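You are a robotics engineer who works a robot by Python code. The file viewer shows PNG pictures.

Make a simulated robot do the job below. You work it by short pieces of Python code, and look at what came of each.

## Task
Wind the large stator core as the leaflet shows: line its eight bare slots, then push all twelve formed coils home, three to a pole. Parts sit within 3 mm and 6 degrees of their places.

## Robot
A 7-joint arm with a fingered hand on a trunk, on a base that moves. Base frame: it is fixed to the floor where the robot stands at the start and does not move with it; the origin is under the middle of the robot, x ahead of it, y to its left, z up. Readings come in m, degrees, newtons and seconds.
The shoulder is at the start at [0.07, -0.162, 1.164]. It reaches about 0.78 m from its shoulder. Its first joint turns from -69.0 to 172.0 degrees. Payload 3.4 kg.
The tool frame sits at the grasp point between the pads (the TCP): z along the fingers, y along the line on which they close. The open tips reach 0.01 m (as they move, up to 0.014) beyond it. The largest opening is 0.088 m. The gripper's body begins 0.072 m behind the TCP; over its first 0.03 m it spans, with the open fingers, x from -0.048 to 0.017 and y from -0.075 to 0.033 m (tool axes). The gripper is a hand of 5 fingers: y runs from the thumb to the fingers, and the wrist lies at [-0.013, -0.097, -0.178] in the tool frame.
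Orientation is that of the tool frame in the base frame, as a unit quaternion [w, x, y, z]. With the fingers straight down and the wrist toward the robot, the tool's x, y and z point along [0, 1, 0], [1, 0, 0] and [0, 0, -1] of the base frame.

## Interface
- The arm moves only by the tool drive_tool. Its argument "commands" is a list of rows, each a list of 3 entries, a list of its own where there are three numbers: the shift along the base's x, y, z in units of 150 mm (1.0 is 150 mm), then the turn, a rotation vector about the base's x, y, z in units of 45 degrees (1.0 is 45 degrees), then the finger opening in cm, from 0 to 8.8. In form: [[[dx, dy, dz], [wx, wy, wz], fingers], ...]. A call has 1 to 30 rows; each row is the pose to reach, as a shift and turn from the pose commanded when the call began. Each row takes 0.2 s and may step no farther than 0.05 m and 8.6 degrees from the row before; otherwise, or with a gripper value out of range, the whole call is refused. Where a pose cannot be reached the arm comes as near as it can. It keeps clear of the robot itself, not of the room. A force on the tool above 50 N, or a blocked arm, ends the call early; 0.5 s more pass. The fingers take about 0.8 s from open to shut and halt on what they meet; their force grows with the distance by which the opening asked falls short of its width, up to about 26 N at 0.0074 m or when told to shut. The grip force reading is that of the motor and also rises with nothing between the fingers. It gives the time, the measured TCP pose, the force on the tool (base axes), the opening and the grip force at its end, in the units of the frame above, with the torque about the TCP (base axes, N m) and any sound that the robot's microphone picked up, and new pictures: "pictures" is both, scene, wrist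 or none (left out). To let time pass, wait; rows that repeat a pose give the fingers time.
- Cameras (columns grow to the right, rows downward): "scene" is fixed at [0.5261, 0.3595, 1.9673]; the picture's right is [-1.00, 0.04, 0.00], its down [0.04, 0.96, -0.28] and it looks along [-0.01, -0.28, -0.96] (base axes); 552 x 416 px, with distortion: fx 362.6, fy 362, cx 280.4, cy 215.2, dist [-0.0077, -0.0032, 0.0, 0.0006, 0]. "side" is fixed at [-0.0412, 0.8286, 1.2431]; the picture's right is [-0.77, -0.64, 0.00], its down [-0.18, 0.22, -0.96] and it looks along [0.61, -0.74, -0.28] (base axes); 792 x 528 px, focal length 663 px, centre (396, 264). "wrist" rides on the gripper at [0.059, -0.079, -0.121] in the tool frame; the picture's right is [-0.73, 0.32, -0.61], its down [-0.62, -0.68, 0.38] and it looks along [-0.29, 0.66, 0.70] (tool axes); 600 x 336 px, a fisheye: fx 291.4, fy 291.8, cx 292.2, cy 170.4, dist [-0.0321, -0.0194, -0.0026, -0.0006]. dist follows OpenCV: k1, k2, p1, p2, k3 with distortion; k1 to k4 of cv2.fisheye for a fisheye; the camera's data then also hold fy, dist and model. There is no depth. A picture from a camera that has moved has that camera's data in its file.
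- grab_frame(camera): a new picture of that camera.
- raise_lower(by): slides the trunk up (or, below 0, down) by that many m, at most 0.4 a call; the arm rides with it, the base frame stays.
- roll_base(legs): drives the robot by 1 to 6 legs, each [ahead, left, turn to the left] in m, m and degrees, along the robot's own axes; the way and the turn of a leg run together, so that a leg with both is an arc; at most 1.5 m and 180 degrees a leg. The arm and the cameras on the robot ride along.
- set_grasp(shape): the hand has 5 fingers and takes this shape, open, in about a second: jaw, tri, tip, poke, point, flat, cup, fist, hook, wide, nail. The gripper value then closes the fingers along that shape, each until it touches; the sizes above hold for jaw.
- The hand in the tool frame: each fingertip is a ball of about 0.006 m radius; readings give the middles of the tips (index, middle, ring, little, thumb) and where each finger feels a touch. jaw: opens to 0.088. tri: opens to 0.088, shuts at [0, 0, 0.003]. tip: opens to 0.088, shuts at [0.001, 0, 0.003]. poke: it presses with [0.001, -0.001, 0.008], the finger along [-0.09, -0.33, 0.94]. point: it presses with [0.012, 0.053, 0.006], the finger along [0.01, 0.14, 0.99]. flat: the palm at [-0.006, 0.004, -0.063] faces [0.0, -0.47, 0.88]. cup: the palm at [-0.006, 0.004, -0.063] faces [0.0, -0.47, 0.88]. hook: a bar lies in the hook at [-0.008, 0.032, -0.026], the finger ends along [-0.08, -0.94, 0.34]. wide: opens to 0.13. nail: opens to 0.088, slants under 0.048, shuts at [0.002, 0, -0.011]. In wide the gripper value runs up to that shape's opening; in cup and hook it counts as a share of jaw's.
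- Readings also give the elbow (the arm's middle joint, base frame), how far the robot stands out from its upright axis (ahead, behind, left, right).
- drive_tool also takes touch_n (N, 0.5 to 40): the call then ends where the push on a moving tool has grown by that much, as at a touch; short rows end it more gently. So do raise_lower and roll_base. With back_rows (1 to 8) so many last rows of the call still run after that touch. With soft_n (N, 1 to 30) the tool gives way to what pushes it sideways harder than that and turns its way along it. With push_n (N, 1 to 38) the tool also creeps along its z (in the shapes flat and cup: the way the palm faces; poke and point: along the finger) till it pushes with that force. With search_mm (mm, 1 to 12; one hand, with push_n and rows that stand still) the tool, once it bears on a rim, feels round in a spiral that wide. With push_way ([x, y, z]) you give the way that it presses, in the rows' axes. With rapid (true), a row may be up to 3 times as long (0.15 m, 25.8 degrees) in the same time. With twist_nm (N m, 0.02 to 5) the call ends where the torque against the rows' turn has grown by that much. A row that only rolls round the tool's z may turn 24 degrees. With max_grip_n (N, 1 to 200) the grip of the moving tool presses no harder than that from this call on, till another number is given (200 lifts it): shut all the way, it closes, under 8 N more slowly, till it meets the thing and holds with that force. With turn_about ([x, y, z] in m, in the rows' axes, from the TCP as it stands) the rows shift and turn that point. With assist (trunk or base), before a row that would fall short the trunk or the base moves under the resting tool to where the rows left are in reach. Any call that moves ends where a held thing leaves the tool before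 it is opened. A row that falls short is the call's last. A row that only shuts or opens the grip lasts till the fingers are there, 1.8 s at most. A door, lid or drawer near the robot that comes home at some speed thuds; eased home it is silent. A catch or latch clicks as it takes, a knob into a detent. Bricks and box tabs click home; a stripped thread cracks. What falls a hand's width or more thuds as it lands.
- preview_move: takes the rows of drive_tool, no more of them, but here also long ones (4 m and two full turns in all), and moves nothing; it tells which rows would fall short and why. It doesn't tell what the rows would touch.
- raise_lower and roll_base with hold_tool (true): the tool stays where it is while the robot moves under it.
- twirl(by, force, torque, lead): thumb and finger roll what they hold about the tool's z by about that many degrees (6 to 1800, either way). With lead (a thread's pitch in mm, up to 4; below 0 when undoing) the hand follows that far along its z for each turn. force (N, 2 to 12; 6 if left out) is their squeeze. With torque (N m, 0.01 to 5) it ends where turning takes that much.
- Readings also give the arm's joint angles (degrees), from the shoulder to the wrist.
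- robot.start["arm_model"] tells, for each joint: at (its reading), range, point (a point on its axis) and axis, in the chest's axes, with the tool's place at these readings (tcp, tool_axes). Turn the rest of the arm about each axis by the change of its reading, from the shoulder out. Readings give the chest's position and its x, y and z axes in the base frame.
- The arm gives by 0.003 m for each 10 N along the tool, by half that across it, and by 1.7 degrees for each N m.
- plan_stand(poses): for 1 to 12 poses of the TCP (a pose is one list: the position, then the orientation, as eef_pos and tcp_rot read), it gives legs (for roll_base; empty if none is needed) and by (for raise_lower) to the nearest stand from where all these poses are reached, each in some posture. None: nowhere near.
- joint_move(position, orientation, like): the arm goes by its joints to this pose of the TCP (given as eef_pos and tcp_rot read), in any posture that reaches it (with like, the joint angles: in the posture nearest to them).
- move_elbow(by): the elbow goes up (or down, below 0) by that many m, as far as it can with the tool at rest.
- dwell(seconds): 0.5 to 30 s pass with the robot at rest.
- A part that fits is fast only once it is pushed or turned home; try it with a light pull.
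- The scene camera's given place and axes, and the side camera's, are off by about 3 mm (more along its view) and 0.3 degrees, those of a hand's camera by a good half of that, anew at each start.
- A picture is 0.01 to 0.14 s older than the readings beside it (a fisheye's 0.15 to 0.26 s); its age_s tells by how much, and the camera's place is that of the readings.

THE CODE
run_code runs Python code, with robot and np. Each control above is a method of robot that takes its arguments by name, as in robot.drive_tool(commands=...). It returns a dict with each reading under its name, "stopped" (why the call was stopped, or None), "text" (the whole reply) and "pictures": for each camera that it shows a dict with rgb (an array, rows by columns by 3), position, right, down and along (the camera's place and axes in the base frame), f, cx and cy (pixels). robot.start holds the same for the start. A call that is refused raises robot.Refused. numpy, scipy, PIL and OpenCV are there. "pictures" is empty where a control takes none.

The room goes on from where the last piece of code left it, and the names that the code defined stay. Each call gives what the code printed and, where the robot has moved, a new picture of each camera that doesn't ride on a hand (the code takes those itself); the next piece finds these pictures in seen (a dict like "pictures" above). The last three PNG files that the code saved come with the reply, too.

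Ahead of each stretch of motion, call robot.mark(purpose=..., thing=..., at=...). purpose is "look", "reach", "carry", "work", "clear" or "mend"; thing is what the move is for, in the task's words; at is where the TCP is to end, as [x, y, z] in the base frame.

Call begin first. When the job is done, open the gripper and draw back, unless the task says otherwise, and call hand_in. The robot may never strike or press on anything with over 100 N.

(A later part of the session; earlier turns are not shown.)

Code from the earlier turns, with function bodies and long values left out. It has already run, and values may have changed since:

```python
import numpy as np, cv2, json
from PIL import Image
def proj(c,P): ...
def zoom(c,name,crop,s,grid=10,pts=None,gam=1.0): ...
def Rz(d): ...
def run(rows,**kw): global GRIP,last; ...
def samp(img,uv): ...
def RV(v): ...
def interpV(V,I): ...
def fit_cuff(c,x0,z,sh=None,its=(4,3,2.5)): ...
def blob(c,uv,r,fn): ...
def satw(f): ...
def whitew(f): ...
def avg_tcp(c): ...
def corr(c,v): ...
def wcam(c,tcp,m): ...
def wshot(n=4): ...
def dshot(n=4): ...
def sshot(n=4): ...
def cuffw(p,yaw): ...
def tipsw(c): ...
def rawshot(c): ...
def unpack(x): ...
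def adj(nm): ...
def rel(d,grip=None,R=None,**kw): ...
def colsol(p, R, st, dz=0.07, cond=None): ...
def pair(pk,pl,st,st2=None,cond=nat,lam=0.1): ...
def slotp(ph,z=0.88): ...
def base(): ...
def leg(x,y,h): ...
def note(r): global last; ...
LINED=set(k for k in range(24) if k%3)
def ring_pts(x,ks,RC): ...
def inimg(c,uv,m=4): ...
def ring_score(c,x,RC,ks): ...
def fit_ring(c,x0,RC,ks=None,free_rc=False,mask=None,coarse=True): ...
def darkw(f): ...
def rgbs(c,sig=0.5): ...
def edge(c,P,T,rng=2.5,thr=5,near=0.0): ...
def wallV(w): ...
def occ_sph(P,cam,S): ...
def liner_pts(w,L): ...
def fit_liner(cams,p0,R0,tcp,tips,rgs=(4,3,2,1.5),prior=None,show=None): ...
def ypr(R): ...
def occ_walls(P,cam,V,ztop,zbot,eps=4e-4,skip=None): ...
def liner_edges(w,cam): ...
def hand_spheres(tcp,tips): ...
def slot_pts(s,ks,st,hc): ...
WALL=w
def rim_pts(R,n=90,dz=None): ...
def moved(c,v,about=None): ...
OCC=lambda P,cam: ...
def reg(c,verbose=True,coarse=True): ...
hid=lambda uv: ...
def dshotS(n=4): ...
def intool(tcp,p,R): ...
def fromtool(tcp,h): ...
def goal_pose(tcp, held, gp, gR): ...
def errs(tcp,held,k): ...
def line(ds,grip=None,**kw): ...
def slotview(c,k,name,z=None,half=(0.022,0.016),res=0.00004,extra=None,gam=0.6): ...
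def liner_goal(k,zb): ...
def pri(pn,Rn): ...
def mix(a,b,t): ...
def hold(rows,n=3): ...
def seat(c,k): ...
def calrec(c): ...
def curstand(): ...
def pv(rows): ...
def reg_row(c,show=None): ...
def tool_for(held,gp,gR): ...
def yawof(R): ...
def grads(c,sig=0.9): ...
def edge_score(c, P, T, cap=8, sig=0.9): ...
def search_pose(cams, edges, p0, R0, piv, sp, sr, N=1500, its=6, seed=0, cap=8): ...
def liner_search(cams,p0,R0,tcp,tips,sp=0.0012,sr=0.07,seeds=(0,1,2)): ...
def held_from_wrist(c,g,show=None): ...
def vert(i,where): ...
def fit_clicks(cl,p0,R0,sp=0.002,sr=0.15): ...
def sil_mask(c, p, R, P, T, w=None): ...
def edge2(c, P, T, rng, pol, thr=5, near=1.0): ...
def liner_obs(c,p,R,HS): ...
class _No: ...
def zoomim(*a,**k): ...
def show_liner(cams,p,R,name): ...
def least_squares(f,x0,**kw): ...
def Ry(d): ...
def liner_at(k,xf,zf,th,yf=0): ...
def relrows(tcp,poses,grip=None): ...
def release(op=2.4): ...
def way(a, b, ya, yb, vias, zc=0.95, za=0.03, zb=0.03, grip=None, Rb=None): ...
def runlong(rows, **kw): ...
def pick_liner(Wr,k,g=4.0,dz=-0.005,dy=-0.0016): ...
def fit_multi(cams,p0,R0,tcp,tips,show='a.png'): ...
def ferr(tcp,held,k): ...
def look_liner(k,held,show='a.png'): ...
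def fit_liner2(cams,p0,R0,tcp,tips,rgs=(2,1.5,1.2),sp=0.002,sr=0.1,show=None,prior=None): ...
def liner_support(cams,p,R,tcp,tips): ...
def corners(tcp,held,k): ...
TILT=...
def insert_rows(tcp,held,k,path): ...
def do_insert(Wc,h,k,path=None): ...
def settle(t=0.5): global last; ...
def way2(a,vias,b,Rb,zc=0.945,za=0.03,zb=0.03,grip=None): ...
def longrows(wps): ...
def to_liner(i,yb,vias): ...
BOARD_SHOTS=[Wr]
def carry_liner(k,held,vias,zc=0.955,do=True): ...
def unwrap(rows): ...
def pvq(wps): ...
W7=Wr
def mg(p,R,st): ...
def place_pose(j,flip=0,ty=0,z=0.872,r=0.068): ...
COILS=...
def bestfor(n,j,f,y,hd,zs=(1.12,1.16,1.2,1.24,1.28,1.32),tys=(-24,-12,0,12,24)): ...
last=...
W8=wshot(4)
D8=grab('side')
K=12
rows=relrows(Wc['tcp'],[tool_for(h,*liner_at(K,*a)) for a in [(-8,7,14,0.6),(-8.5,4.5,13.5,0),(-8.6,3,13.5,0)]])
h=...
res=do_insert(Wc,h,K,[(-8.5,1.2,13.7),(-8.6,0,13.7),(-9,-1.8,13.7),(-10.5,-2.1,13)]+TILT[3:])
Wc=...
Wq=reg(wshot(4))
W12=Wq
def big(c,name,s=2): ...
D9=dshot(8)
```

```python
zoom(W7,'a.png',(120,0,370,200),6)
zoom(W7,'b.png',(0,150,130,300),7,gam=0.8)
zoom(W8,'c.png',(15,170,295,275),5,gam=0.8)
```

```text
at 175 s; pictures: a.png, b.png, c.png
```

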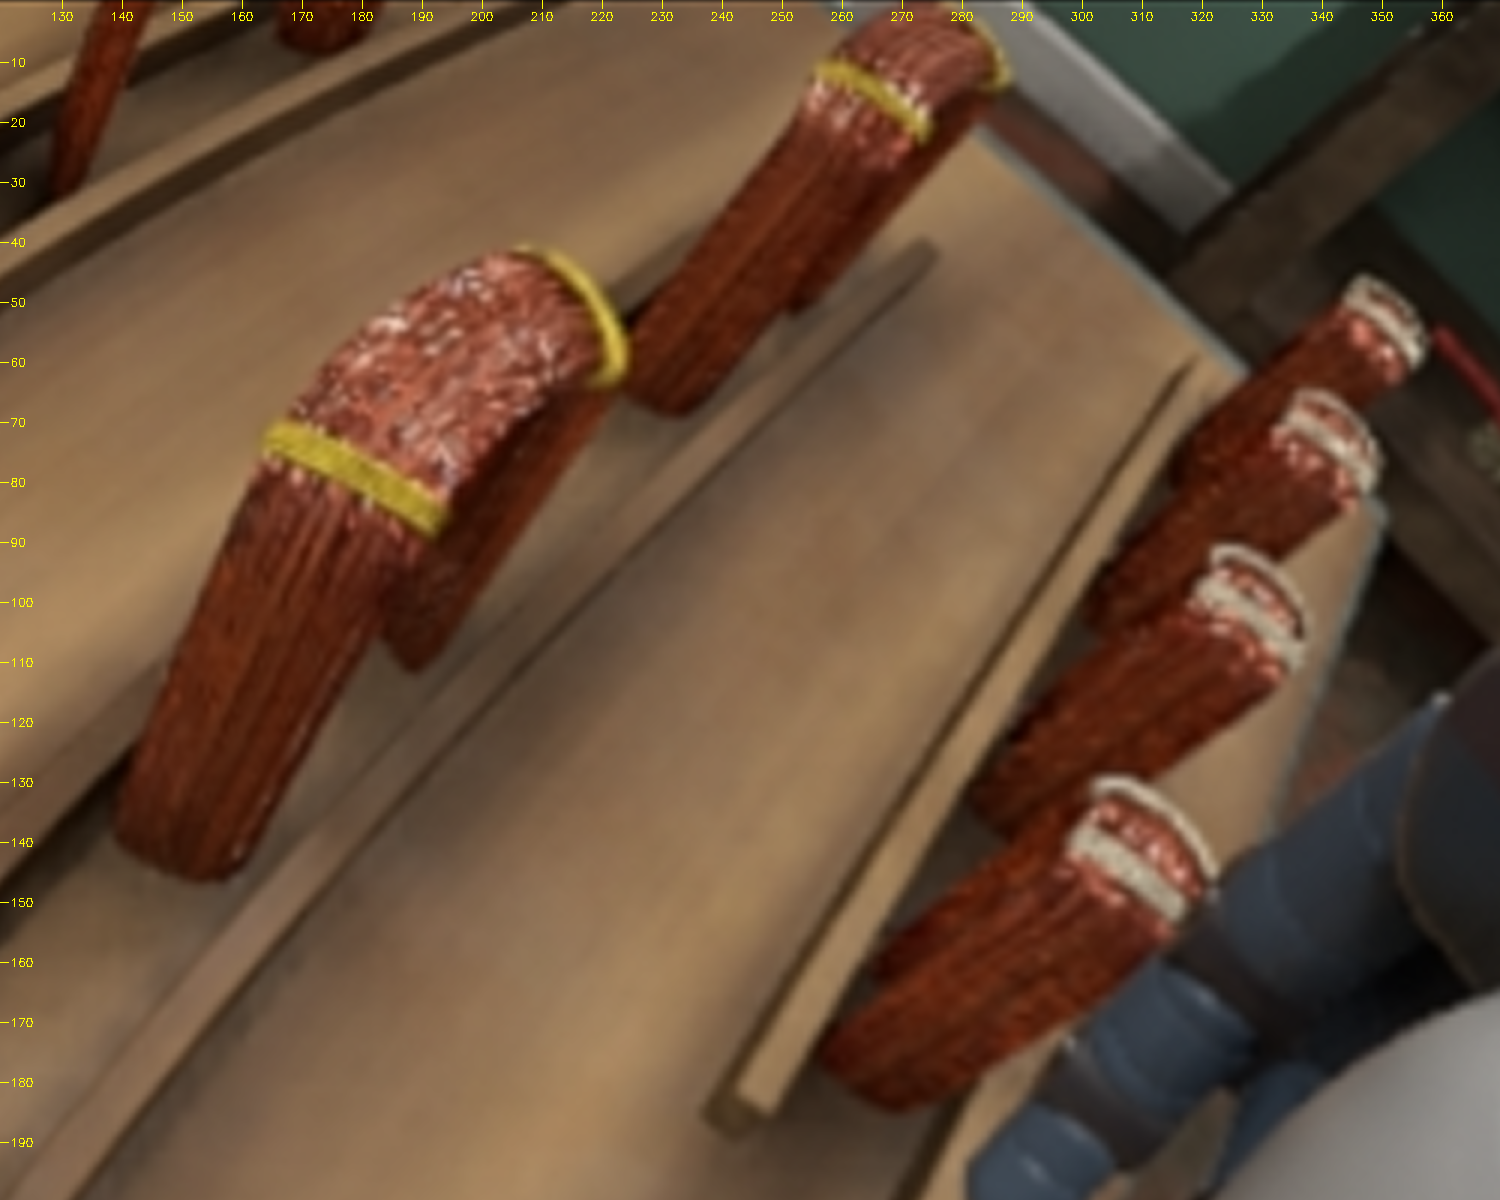

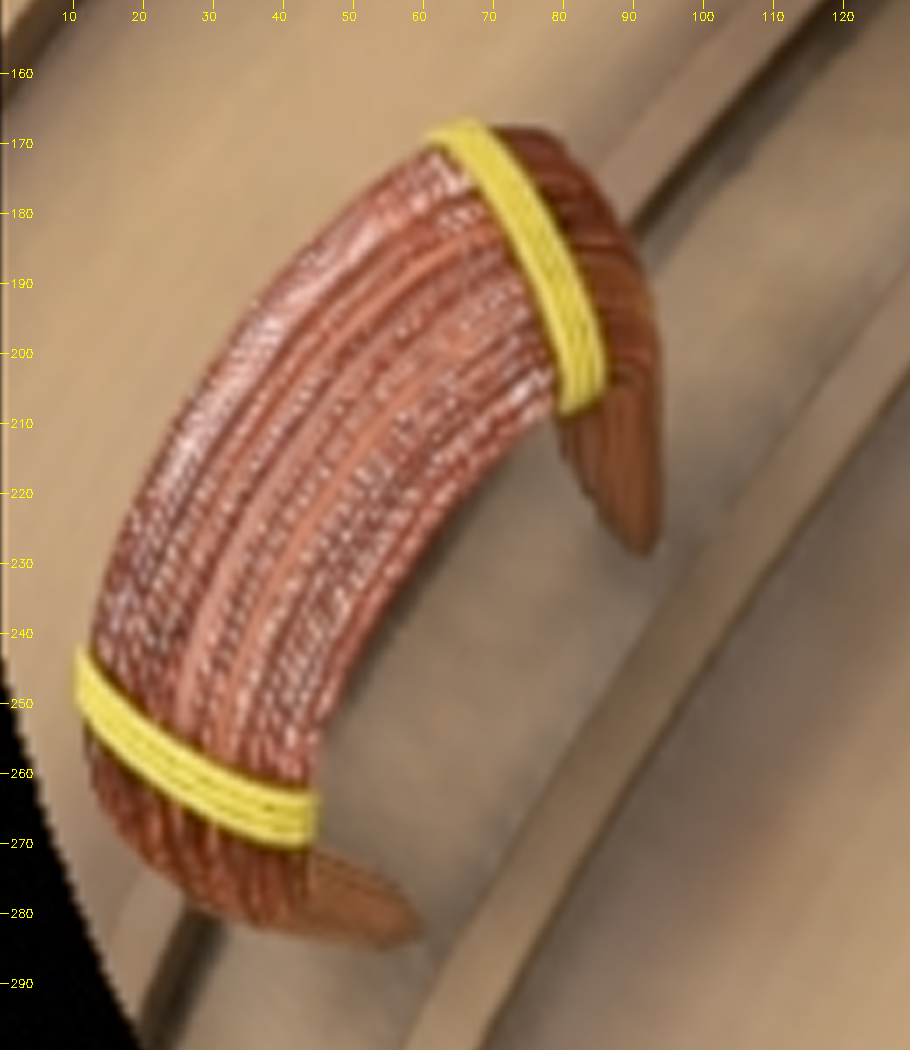

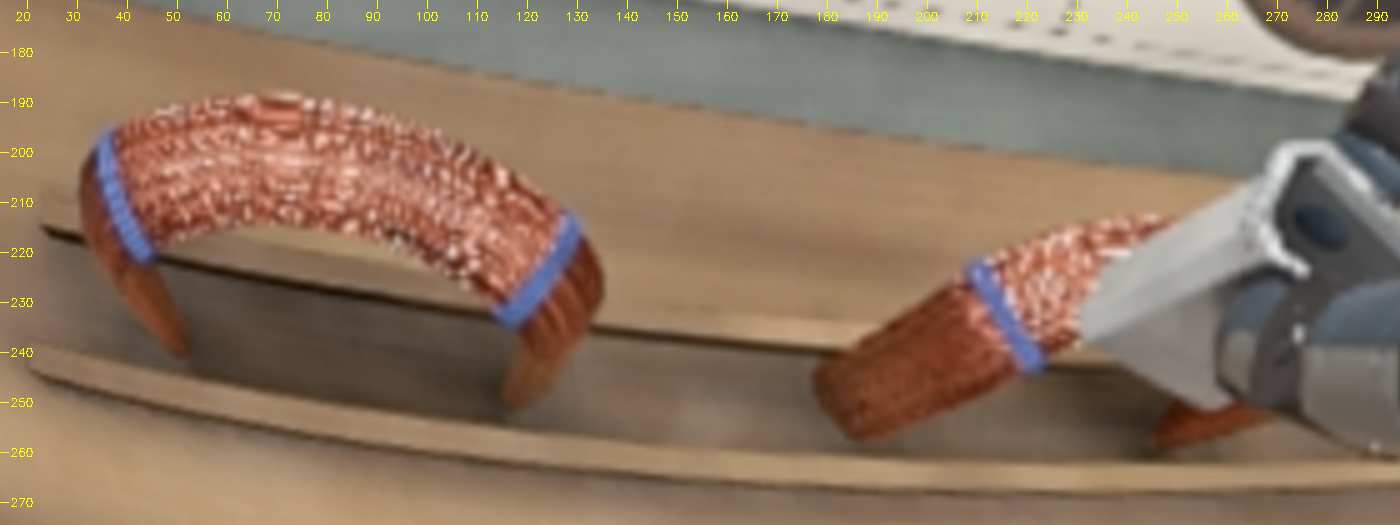

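```python
from scipy.ndimage import gaussian_filter, spline_filter
ALF={'S':7.5,'M':22.5,'L':37.5}
SHP={'Rc':0.0645,'a':0.0082,'b':0.0028,'w':0.0,'p':3.0,'tl':0.005,'tp':0.25,'HS':0.053,'HM':0.063,'HL':0.073,'rS':0.007,'rM':0.009,'rL':0.009}
MC=32
def coil_mesh(t,sh=None):
    sh=sh or SHP; Rc=sh['Rc']; H=sh['H'+t]; s0=Rc*np.radians(ALF[t]); rb=min(sh['r'+t],s0-1e-4)
    zl=np.r_[np.array([0,0.35,0.7,1.0])*sh['tl'],np.linspace(sh['tl'],H-rb,16)[1:]]-H
    ph=np.linspace(0,np.pi/2,7)[1:]; nt={'S':1,'M':6,'L':10}[t]
    s=np.r_[np.full(len(zl),s0),s0-rb+rb*np.cos(ph),np.linspace(s0-rb,0,nt+1)[1:]]; z=np.r_[zl,-rb+rb*np.sin(ph),np.zeros(nt)]
    an=np.r_[np.zeros(len(zl)),ph,np.full(nt,np.pi/2)]
    s=np.r_[-s,s[::-1][1:]]; z=np.r_[z,z[::-1][1:]]; an=np.r_[np.pi-an,an[::-1][1:]]
    th=s/Rc; er=np.c_[np.cos(th),np.sin(th),0*th]; et=np.c_[-np.sin(th),np.cos(th),0*th]
    C=Rc*er+np.c_[-Rc+0*z,0*z,z]; N=np.cos(an)[:,None]*et+np.sin(an)[:,None]*[0,0,1]
    q=np.linspace(0,2*np.pi,MC,endpoint=False); u=np.sign(np.cos(q))*np.abs(np.cos(q))**(2/sh['p']); v=np.sign(np.sin(q))*np.abs(np.sin(q))**(2/sh['p'])*(1+sh['w']*u)
    k=1-sh['tp']*np.clip(1-(z+H)/sh['tl'],0,1)**1.5
    return C[:,None]+k[:,None,None]*(sh['a']*u[None,:,None]*er[:,None]+sh['b']*v[None,:,None]*N[:,None]),C
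def sil_mask(UV,ss=4):
    o=np.floor(UV.reshape(-1,2).min(0))-6; sz=((UV.reshape(-1,2).max(0)+6-o)*ss).astype(int)+1
    m=np.zeros((sz[1],sz[0]),np.uint8); Q=np.round((UV-o)*ss*16).astype(np.int32)
    for i in range(len(UV)-1): cv2.fillConvexPoly(m,cv2.convexHull(np.vstack([Q[i],Q[i+1]])),1,8,4)
    def f(uv):
        j=np.round((uv-o)*ss).astype(int); ok=(j>=0).all(-1)&(j[...,0]<sz[0])&(j[...,1]<sz[1]); j=np.clip(j,0,sz-1)
        return ok&(m[j[...,1],j[...,0]]>0)
    return f
def contour(c,t,p,R,sh=None):
    # indices (section, vertex) on the outline, with outward normals in the picture
    V,C=coil_mesh(t,sh); n=len(V); UV=proj(c,V.reshape(-1,3)@R.T+p).reshape(n,MC,2); inside=sil_mask(UV)
    tp=np.gradient(UV,axis=0); tp/=np.linalg.norm(tp,axis=-1,keepdims=True)+1e-9
    cc=UV.mean(1); tc=np.gradient(cc,axis=0); tc/=np.linalg.norm(tc,axis=1,keepdims=True)+1e-9; nc=np.c_[-tc[:,1],tc[:,0]]
    I=[];NN=[]
    W=V@R.T+p; Nn=np.cross(np.gradient(W,axis=0),np.roll(W,-1,1)-np.roll(W,1,1)); d=(Nn*(W-c['position'])).sum(-1)
    for i in range(1,n-1):
        for j in np.where(d[i]*np.roll(d[i],-1)<0)[0]:
            j2=(j+1)%MC; j=j if abs(d[i,j])<abs(d[i,j2]) else j2
            nn=np.array([-tp[i,j,1],tp[i,j,0]]); nn*=np.sign(nn@(UV[i,j]-cc[i])); I.append((i,j)); NN.append(nn)
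    for i in (0,n-1):
        tt=np.roll(UV[i],-1,0)-np.roll(UV[i],1,0); ln=np.linalg.norm(tt,axis=1); acc=0
        for j in range(MC):
            acc+=ln[j]/2
            if acc<1.5: continue
            acc=0; nn=np.array([-tt[j,1],tt[j,0]])/(ln[j]+1e-9); nn*=np.sign(nn@(UV[i,j]-cc[i])); I.append((i,j)); NN.append(nn)
    I=np.array(I); NN=np.array(NN); uv=UV[I[:,0],I[:,1]]
    ok=~inside(uv+NN*0.7)&~inside(uv+NN*2.0)&inimg(c,uv,4)
    if c.get('model')=='fisheye': ok&=np.hypot(uv[:,0]-c['cx'],uv[:,1]-c['cy'])<285
    return I[ok],NN[ok],uv[ok],inside
def cop(c):
    if '_cop' not in c:
        a=np.stack([gaussian_filter(c['rgb'][...,k].astype(float),0.6) for k in range(3)],-1)
        c['_cop']=spline_filter((a[...,0]-a[...,1])/(a[...,0]+a[...,1]+20))
    return c['_cop']
def coil_edges(c,uv,n,rng,thr=4):
    t=np.c_[n[:,1],-n[:,0]]; s=np.arange(-rng-0.1,rng+.11,0.1); X=uv[:,None]+s[None,:,None]*n[:,None]
    g=np.stack([(samp(ch,X)*2+samp(ch,X+t[:,None]*0.9)+samp(ch,X-t[:,None]*0.9))/4 for ch in rgbs(c)],-1)
    G=np.linalg.norm(g[:,2:]-g[:,:-2],axis=-1)/0.2/np.sqrt(3); X=X[:,1:-1]; s=s[1:-1]; cp=cop(c)
    dc=(samp(cp,X-1.3*n[:,None])+samp(cp,X-2.2*n[:,None])-samp(cp,X+1.3*n[:,None])-samp(cp,X+2.2*n[:,None]))/2
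    pk=np.zeros_like(G,bool); pk[:,1:-1]=(G[:,1:-1]>=G[:,2:])&(G[:,1:-1]>=G[:,:-2])
    sc=np.where(pk&(dc>0.05)&(G>thr),np.sqrt(G)*dc*np.exp(-0.7*(s/rng)**2),0); i=sc.argmax(1)
    return uv+s[i][:,None]*n,sc.max(1)>0
ZB=0.809
def board_pose(n,x,sh=None): sh=sh or SHP; return np.array([x[0],x[1],x[3]+sh['H'+n[0]]]),Rz(x[2])
def cscore(c,P,NN):
    uv=proj(c,P); cp=cop(c); return np.clip(samp(cp,uv-1.6*NN)-samp(cp,uv+1.6*NN),-0.1,0.25).sum()
CB={n:np.array([p[0]+{'S':0,'M':0.001,'L':0.003}[n[0]],p[1],4.5,ZB]) for n,p in COILS}
VIEWS=[*BOARD_SHOTS,W7,W8]
def draw_all(c,name,crop=None,s=2,names=None):
    pts=[]
    for n in names or CB:
        p,R=board_pose(n,CB[n])
        if inimg(c,proj(c,p),-40).all() and (p-c['position'])@c['along']>0: pts+=list(contour(c,n[0],p,R)[2])
    h_,w_=c['rgb'].shape[:2]; return zoom(c,name,crop or (0,0,w_,h_),s,grid=50,pts=pts)
draw_all(W7,'a.png',s=2.5); draw_all(BOARD_SHOTS[0],'b.png',s=2.5); draw_all(D9,'c.png',(300,225,520,400),6);
```

```text
at 175 s; pictures: a.png, b.png, c.png
```

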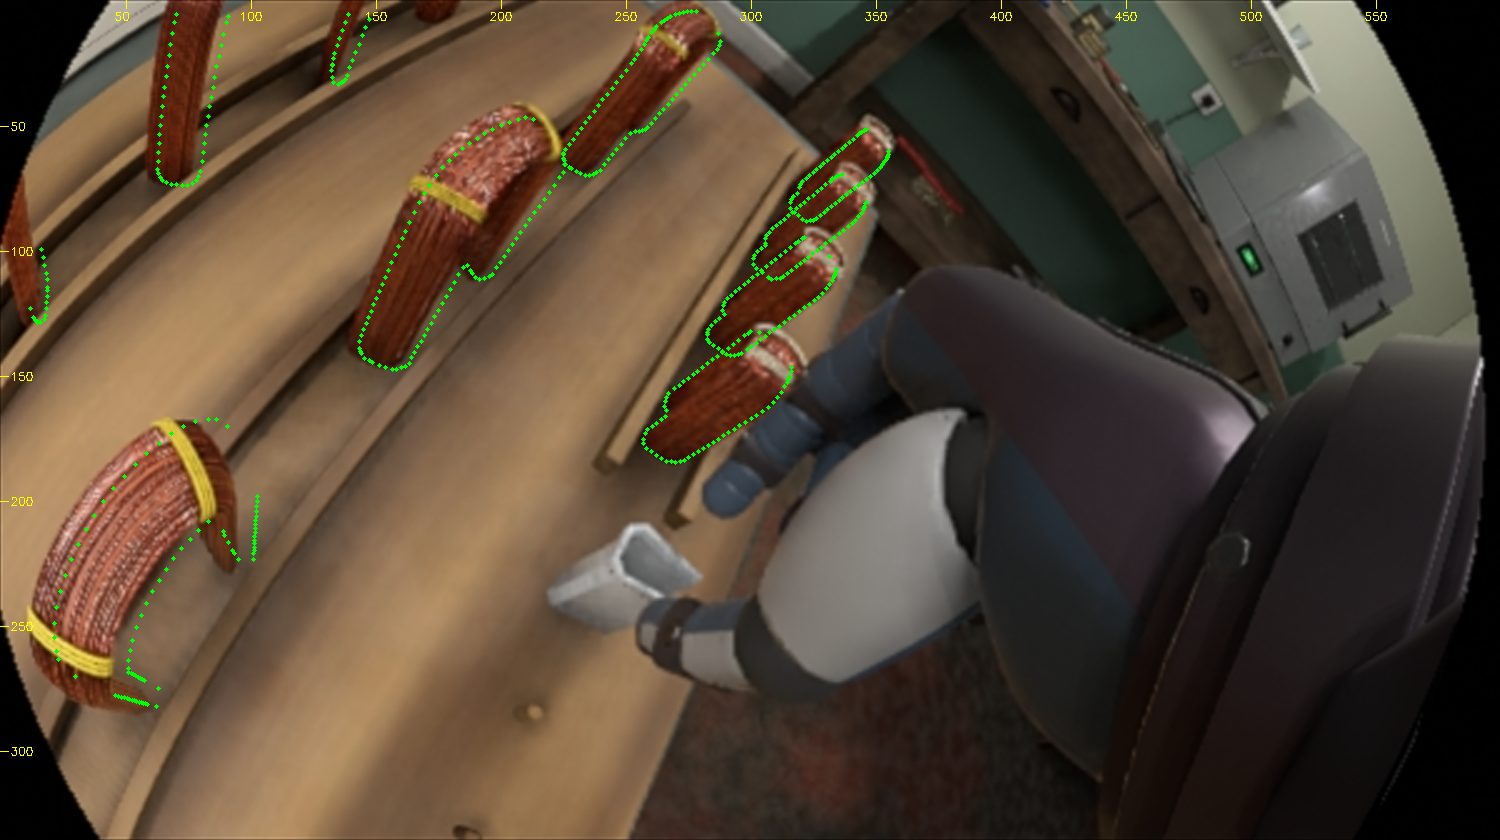

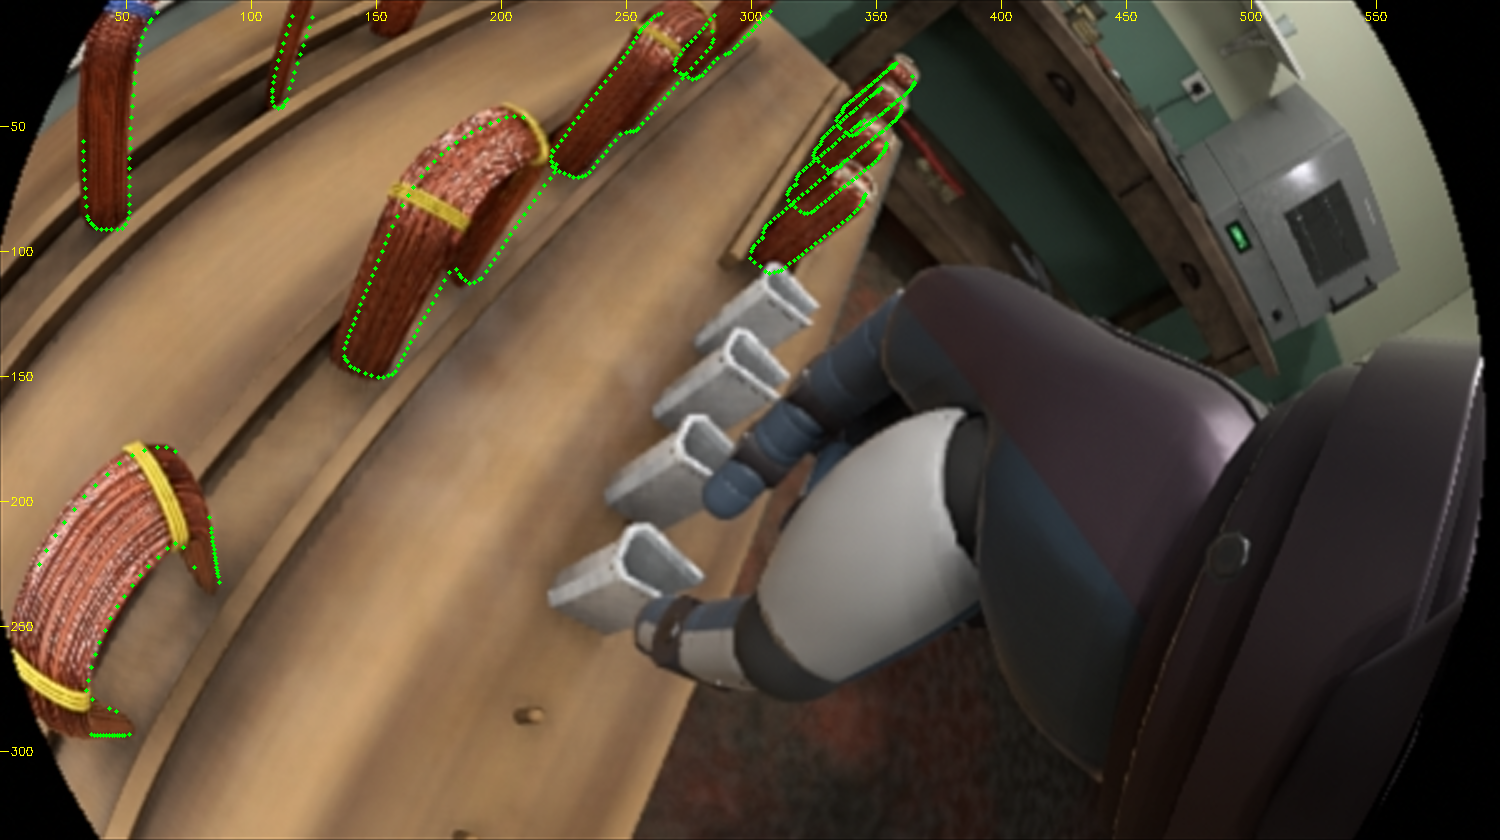

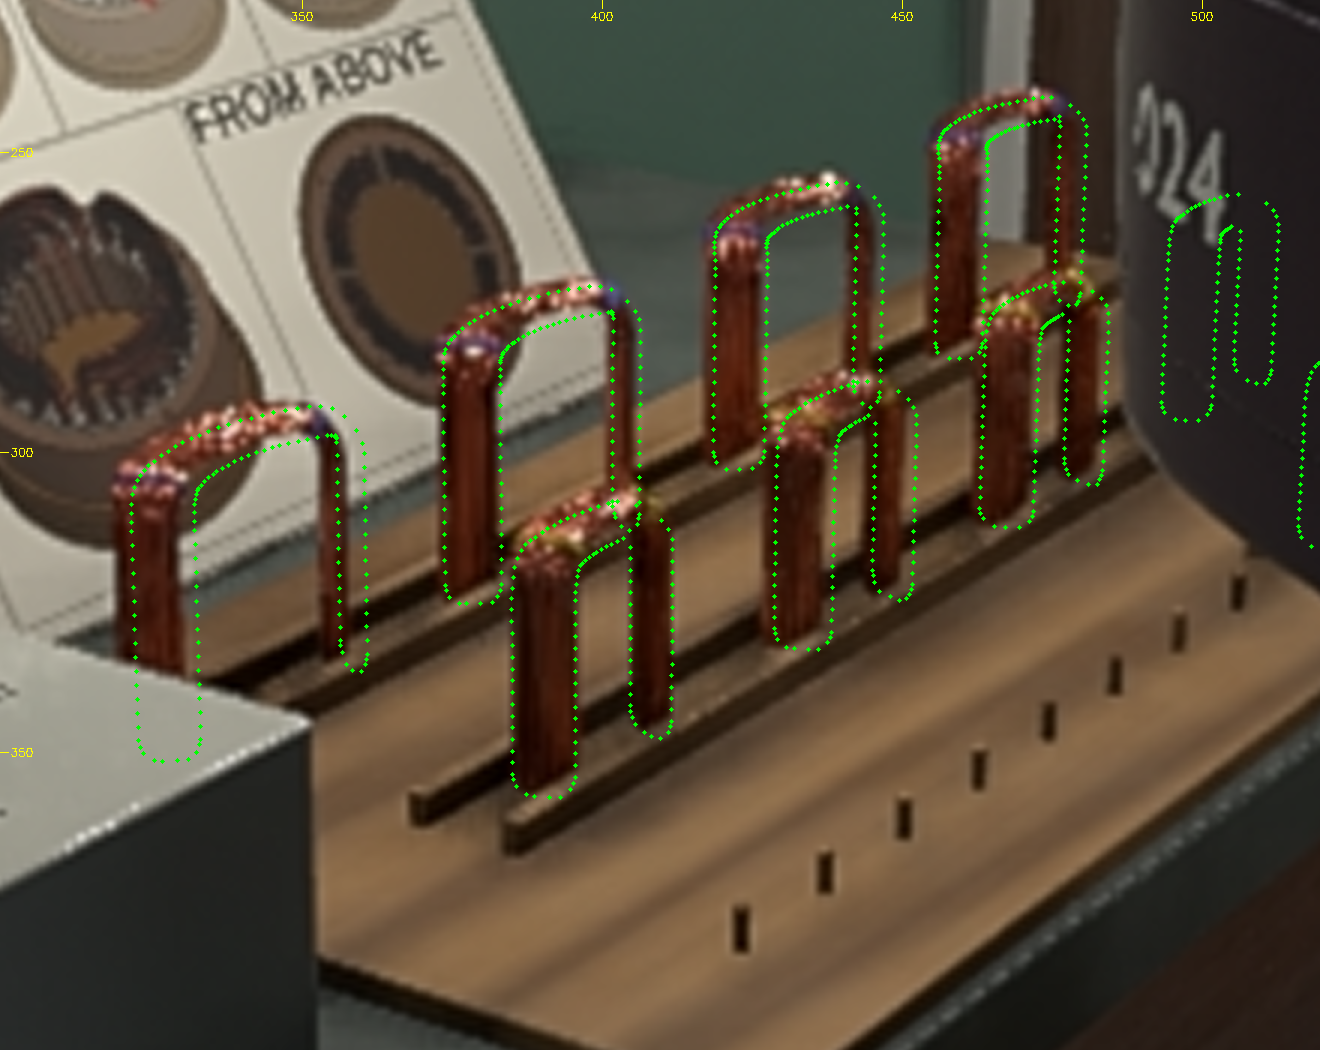

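```python
SHP.update(HS=0.057,HM=0.0655,HL=0.074)
def inview(c,p): return (p-c['position'])@c['along']>0.02 and inimg(c,proj(c,p),-60).all()
def visible_pts(c,n,poses,sil=None,extra=None):
    p,R=poses[n]; I,NN,uv,_=sil[n]; V=coil_mesh(n[0])[0]; P=V[I[:,0],I[:,1]]@R.T+p; ok=np.ones(len(P),bool)
    for m in sil:
        if m!=n: ok&=~sil[m][3](uv+NN*2)&~sil[m][3](uv)
    if 'tips' in c:
        ok&=~occ_sph(P,c['position'],hand_spheres(c['tcp'],c['tips'])*[1,1,1,1.25])&~HANDM(uv)
    if extra is not None: ok&=~extra(uv)
    return I[ok],NN[ok],uv[ok],P[ok]
HPOLY=np.array([(300,225),(318,185),(352,140),(356,112),(385,103),(440,125),(500,165),(600,130),(600,336),(440,336),(392,245),(330,283),(295,275)],np.float32)
def HANDM(uv): return np.array([cv2.pointPolygonTest(HPOLY,(float(a),float(b)),True)>-3 for a,b in uv],bool)
D9['ex']=lambda uv:(uv[:,0]>484)|((uv[:,0]<354)&(uv[:,1]>333))
W8['ex']=lambda uv:(uv[:,0]>228)&(uv[:,0]<320)&(uv[:,1]<256)
VW=[*BOARD_SHOTS,W7,W8,D9]; VOFF=[np.zeros(6) for _ in VW]
VPR=[(0.0007,0.002)]*4+[(0.002,0.003),(0.002,0.002)]
def gather(rng):
    obs=[]; poses={n:board_pose(n,CB[n]) for n in CB}
    for vi,c0 in enumerate(VW):
        rgbs(c0); cop(c0); c=moved(c0,VOFF[vi]); sil={n:contour(c,n[0],*poses[n]) for n in CB if inview(c,poses[n][0]-[0,0,0.03])}
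        sil={n:s for n,s in sil.items() if len(s[0])}
        for n in sil:
            I,NN,uv,P=visible_pts(c,n,poses,sil,c0.get('ex'))
            if len(I)<6: continue
            if rng is None: obs.append((vi,n,I,NN,P)); continue
            e,ok=coil_edges(c,uv,NN,rng if 'tips' in c0 else min(rng,2.0))
            if ok.sum()>4: obs.append((vi,n,I[ok],NN[ok],e[ok]))
    return obs
ob=gather(None); g=np.arange(-0.006,0.0061,0.001)
for n in CB:
    o=[q for q in ob if q[1]==n]
    if not o: print(n,'unseen'); continue
    b=max((sum(cscore(VW[q[0]],q[4]+[dx,dy,0],q[3]) for q in o),dx,dy) for dx in g for dy in g); CB[n][:2]+=b[1:]; print(n,[(q[0],len(q[2])) for q in o],np.round(b,3))
SK=list(SHP); SSC={k:(0.3 if k in('w','p','tp') else 0.001) for k in SK}; SH0=dict(SHP)
SPR={'Rc':0.003,'a':0.002,'b':0.001,'w':0.3,'p':1.0,'tl':0.003,'tp':0.2}
def bundle(rng):
    obs=gather(rng); names=list(CB)
    def unpack(x):
        sh={k:SHP[k]+x[i]*SSC[k] for i,k in enumerate(SK)}; sh['p']=max(sh['p'],1.8); sh['tl']=max(sh['tl'],0.001); o=len(SK); cb={}
        for n in names: cb[n]=CB[n]+np.r_[x[o]*1e-3,x[o+1]*1e-3,x[o+2],x[-1]*1e-3]; o+=3
        vo=[VOFF[i]+x[o+6*i:o+6*i+6]*1e-3 for i in range(len(VW))]; return sh,cb,vo
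    def f(x):
        sh,cb,vo=unpack(x); V={t:coil_mesh(t,sh)[0] for t in 'SML'}; cs=[moved(c,v) for c,v in zip(VW,vo)]; r=[]
        for vi,n,I,NN,e in obs:
            p,R=board_pose(n,cb[n],sh); r.append(((proj(cs[vi],V[n[0]][I[:,0],I[:,1]]@R.T+p)-e)*NN).sum(1))
        r.append([(sh[k]-SH0[k])/SPR.get(k,0.005)*0.5 for k in SK]); r.append([(cb[n][2]-4.5)/2*0.5 for n in names])
        for v,pr in zip(vo,VPR): r.append(np.r_[v[:3]/pr[0],v[3:]/pr[1]]*0.7)
        return np.concatenate(r)
    rr=least_squares(f,np.zeros(len(SK)+3*len(names)+6*len(VW)+1),loss='soft_l1',f_scale=0.5,max_nfev=12,diff_step=None)
    sh,cb,vo=unpack(rr.x); SHP.update(sh); CB.update(cb); VOFF[:]=vo
    print(len(rr.fun),round(np.median(np.abs(rr.fun)),2),{k:round(v*(1 if SSC[k]>0.01 else 1000),2) for k,v in SHP.items()})
for rg in (4,3,2.5,2): bundle(rg)
for n in CB: print(n,np.round(CB[n],4))
print(np.round(np.array(VOFF)*1000,1))
draw_all(moved(W7,VOFF[3]),'a.png',(0,0,380,300),4); draw_all(moved(W8,VOFF[4]),'b.png',(15,170,435,336),3.5); draw_all(moved(D9,VOFF[5]),'c.png',(300,225,520,400),6);
```

```text
S0 [(0, 45), (1, 50), (2, 54), (3, 44)] [37.345  0.     0.001]
S1 [(0, 26), (1, 28), (2, 32), (3, 39)] [21.201  0.001  0.   ]
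S2 [(0, 25), (1, 26), (2, 28), (3, 30)] [17.218  0.002  0.   ]
S3 [(0, 40), (1, 44), (2, 43), (3, 40)] [24.562  0.003  0.003]
M0 [(0, 65), (1, 47), (5, 112)] [25.044 -0.001  0.001]
M1 [(0, 86), (1, 103), (2, 106), (3, 84), (5, 113)] [54.83   0.002  0.004]
M2 [(0, 54), (1, 72), (2, 78), (3, 86), (4, 54), (5, 97)] [70.135  0.002  0.002]
M3 [(0, 24), (1, 37), (2, 52), (3, 68), (4, 67)] [48.124  0.002  0.003]
L0 [(4, 113), (5, 119)] [30.763  0.001  0.005]
L1 [(0, 70), (1, 51), (2, 47), (3, 17), (4, 73), (5, 128)] [58.971  0.001  0.002]
L2 [(0, 14), (1, 31), (2, 50), (3, 69), (5, 125)] [60.107  0.003  0.002]
L3 [(3, 12), (5, 121)] [26.286  0.005 -0.001]
2906 0.29 {'Rc': np.float64(63.67), 'a': np.float64(8.86), 'b': np.float64(3.54), 'w': np.float64(-0.0), 'p': np.float64(2.11), 'tl': np.float64(4.12), 'tp': np.float64(0.2), 'HS': np.float64(52.25), 'HM': np.float64(64.52), 'HL': np.float64(74.15), 'rS': np.float64(-0.41), 'rM': np.float64(10.53), 'rL': np.float64(13.99)}
2973 0.27 {'Rc': np.float64(63.67), 'a': np.float64(8.9), 'b': np.float64(3.48), 'w': np.float64(-0.0), 'p': np.float64(2.16), 'tl': np.float64(4.21), 'tp': np.float64(0.14), 'HS': np.float64(51.9), 'HM': np.float64(64.77), 'HL': np.float64(74.06), 'rS': np.float64(-1.87), 'rM': np.float64(11.6), 'rL': np.float64(15.03)}
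3128 0.27 {'Rc': np.float64(63.65), 'a': np.float64(8.9), 'b': np.float64(3.5), 'w': np.float64(0.0), 'p': np.float64(2.12), 'tl': np.float64(4.95), 'tp': np.float64(0.12), 'HS': np.float64(51.36), 'HM': np.float64(64.96), 'HL': np.float64(73.94), 'rS': np.float64(-2.08), 'rM': np.float64(11.82), 'rL': np.float64(15.29)}
3114 0.26 {'Rc': np.float64(63.62), 'a': np.float64(8.9), 'b': np.float64(3.5), 'w': np.float64(-0.0), 'p': np.float64(2.11), 'tl': np.float64(5.26), 'tp': np.float64(0.12), 'HS': np.float64(51.01), 'HM': np.float64(65.02), 'HL': np.float64(73.86), 'rS': np.float64(-2.03), 'rM': np.float64(11.95), 'rL': np.float64(15.03)}
S0 [ 0.5002 -0.1923  2.5488  0.8117]
S1 [ 0.505  -0.249   0.7052  0.8117]
S2 [ 0.51   -0.3056  3.1238  0.8117]
S3 [ 0.5137 -0.3617  1.4832  0.8117]
M0 [0.5724 0.0781 3.9996 0.8117]
M1 [ 0.582  -0.0414  4.7213  0.8117]
M2 [ 0.5915 -0.1605  5.0379  0.8117]
M3 [ 0.601  -0.2791  5.3433  0.8117]
L0 [0.6729 0.1163 4.4837 0.8117]
L1 [ 0.6843 -0.0234  4.6091  0.8117]
L2 [ 0.6948 -0.1623  4.8042  0.8117]
L3 [ 0.705  -0.2998  4.9639  0.8117]
[[-0.1  0.1  0.9 -1.5  3.6 -0.2]
 [ 0.1 -0.   0.6 -1.5  5.6  1.2]
 [-0.   0.2 -1.  -7.4  5.8  0.4]
 [ 0.2 -0.9 -0.7 -0.5  4.7 -3. ]
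 [-1.4  2.3  1.8 -2.8  0.6  2.1]
 [ 0.6  0.3 -1.2 -2.3  1.7 -0.1]]
at 175 s; pictures: a.png, b.png, c.png
```

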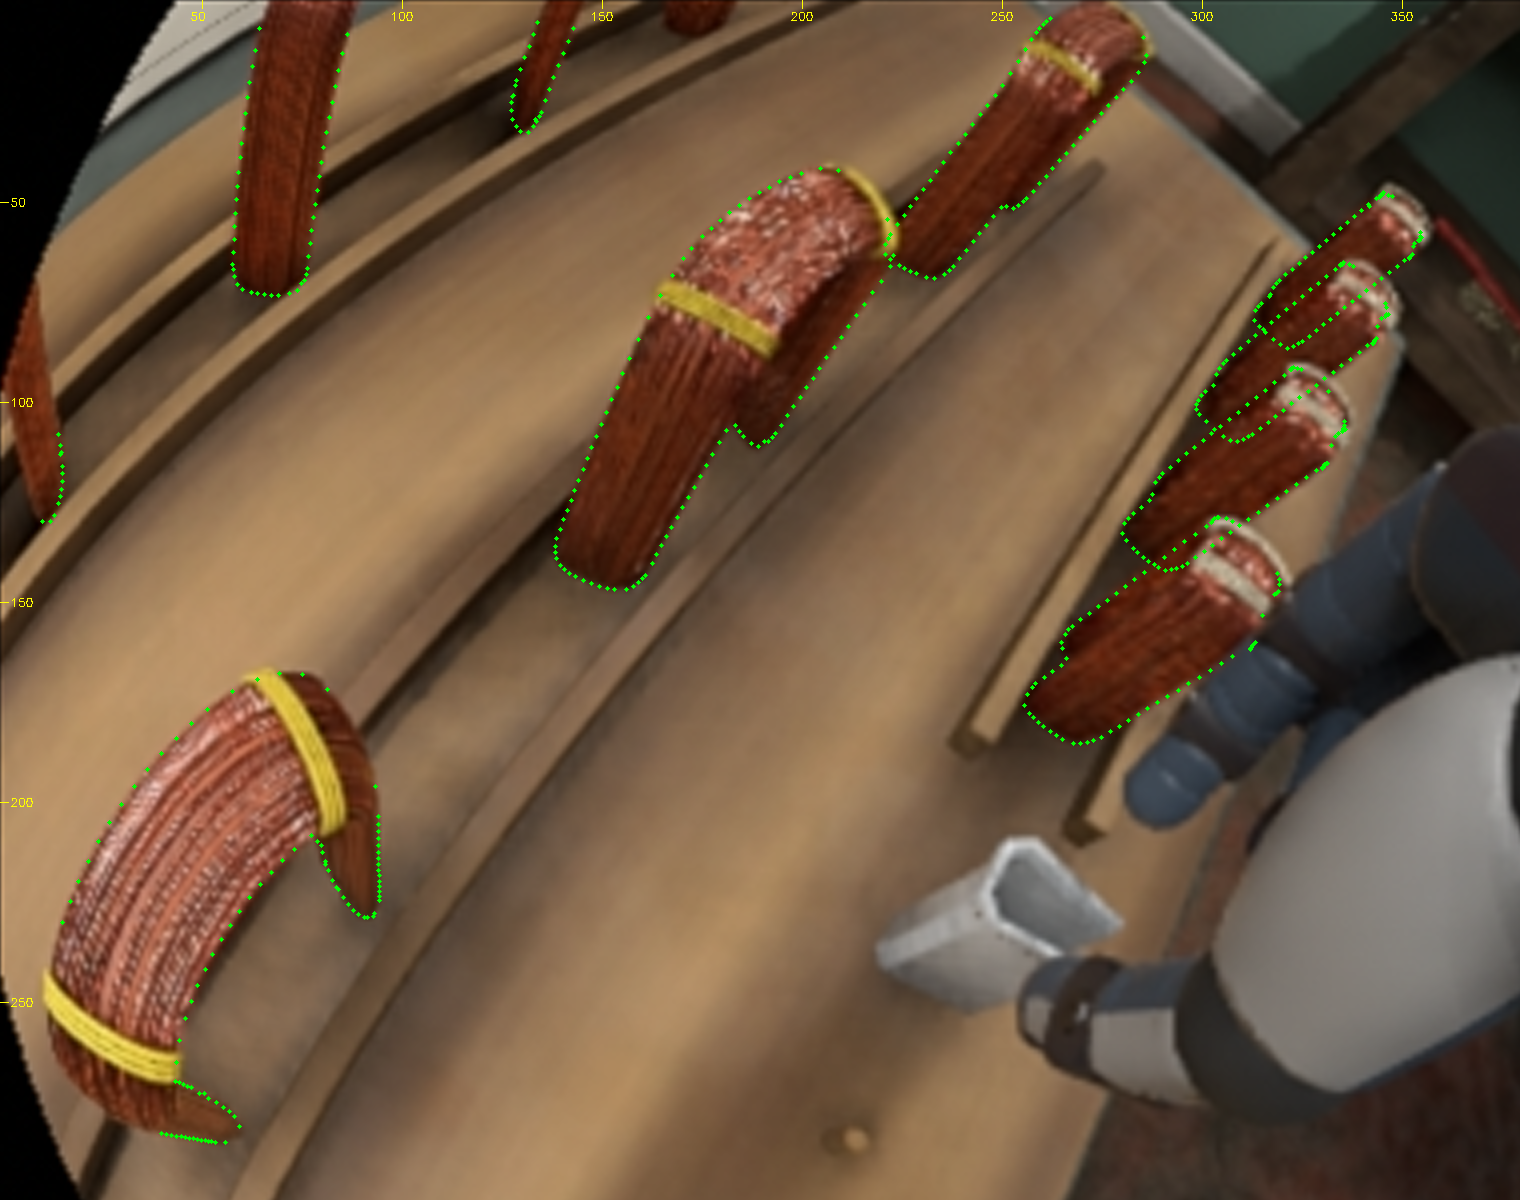

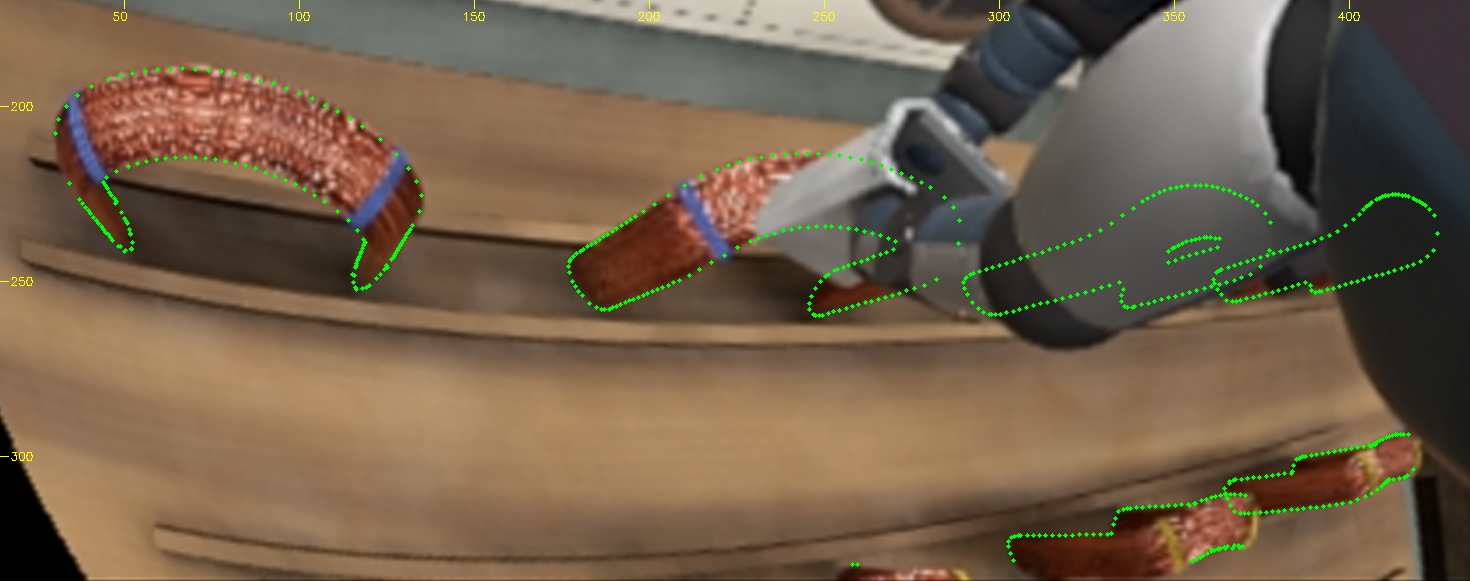

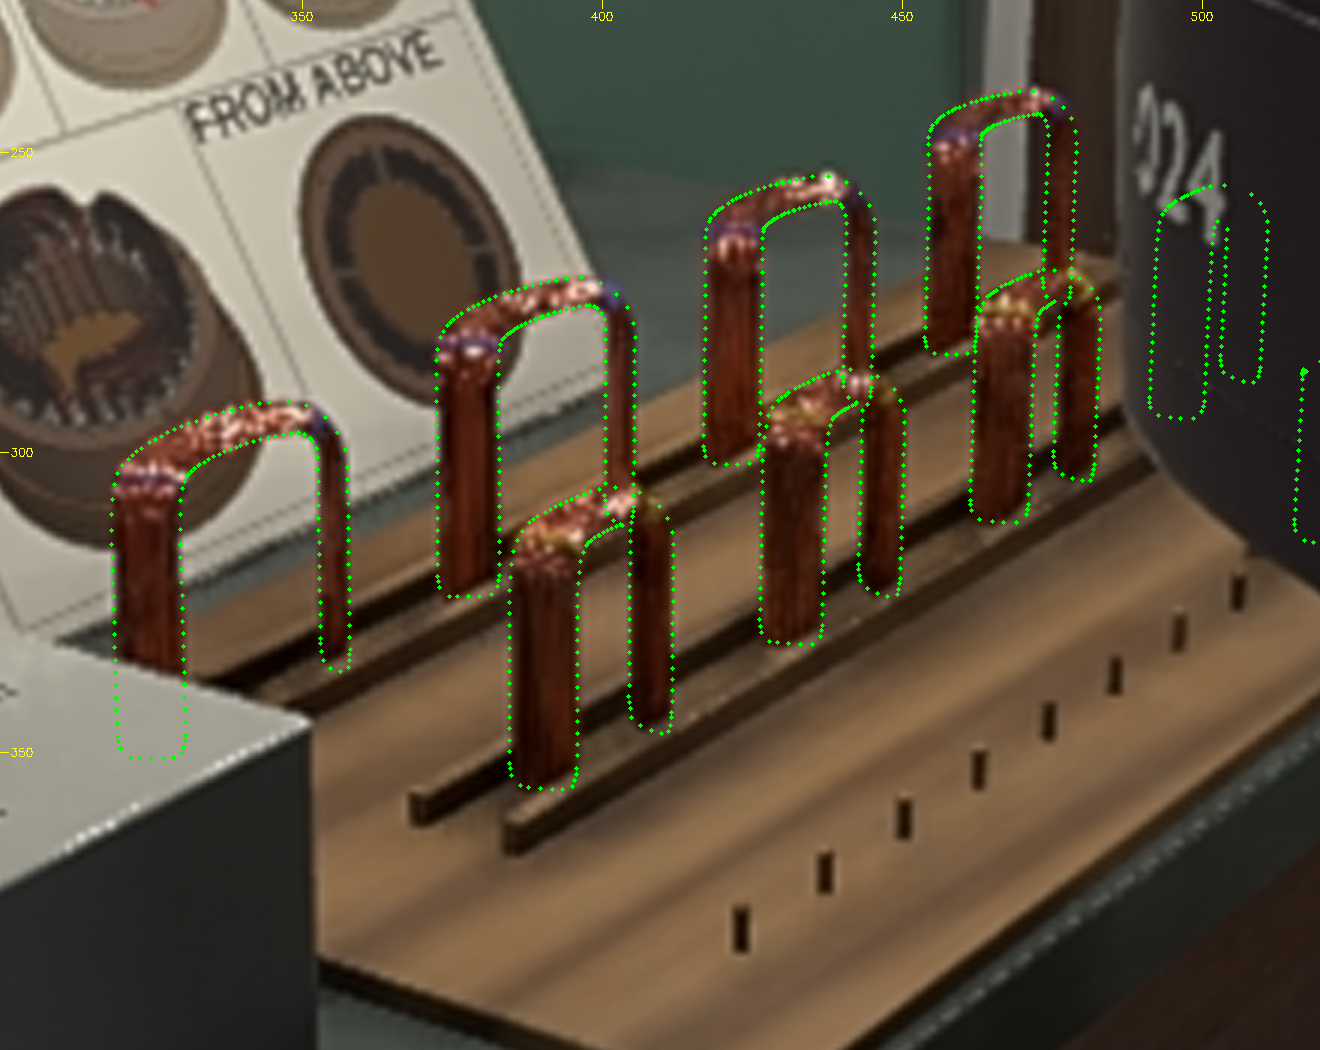

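```python
SHP.update(HS=0.056,rS=0.008,rM=0.012,rL=0.015)
print(last['fingertips'],last['gripper_width'],WALL)
Dh=dshotS(8); p,R=W12['tcp']
G=[(x,y,z) for x in (-0.04,-0.02) for y in (0.0,0.02,0.04) for z in (-0.04,-0.02)]
im=zoom(Dh,'a.png',(85,255,195,375),9,pts=proj(Dh,p+np.array(last['fingertips'])@R.T),gam=0.6)
for g_ in G:
    u,v=proj(Dh,p+R@g_)[0]; q=(int(9*(u-85+0.5)),int(9*(v-255+0.5))); cv2.circle(im,q,3,(255,0,0),-1); cv2.putText(im,'%d,%d,%d'%tuple(np.array(g_)*1000),q,0,0.4,(255,255,0),1)
Image.fromarray(im).save('a.png')
print(np.round(R.T@(Dh['position']-p),2))
zoom(D8,'b.png',(350,150,440,270),9,gam=0.6);
```

```text
[[0.0016, 0.0183, 0.0035], [-0.0067, -0.0025, -0.0397], [-0.0211, -0.0059, -0.0465], [-0.0312, -0.007, -0.0521], [0.0003, -0.0193, 0.0029]] 0.0248 [-0.0115  0.0035  0.0068  0.0062  0.0094  0.0039  0.0432]
[ 0.65  0.62 -0.34]
at 175 s; pictures: a.png, b.png
```

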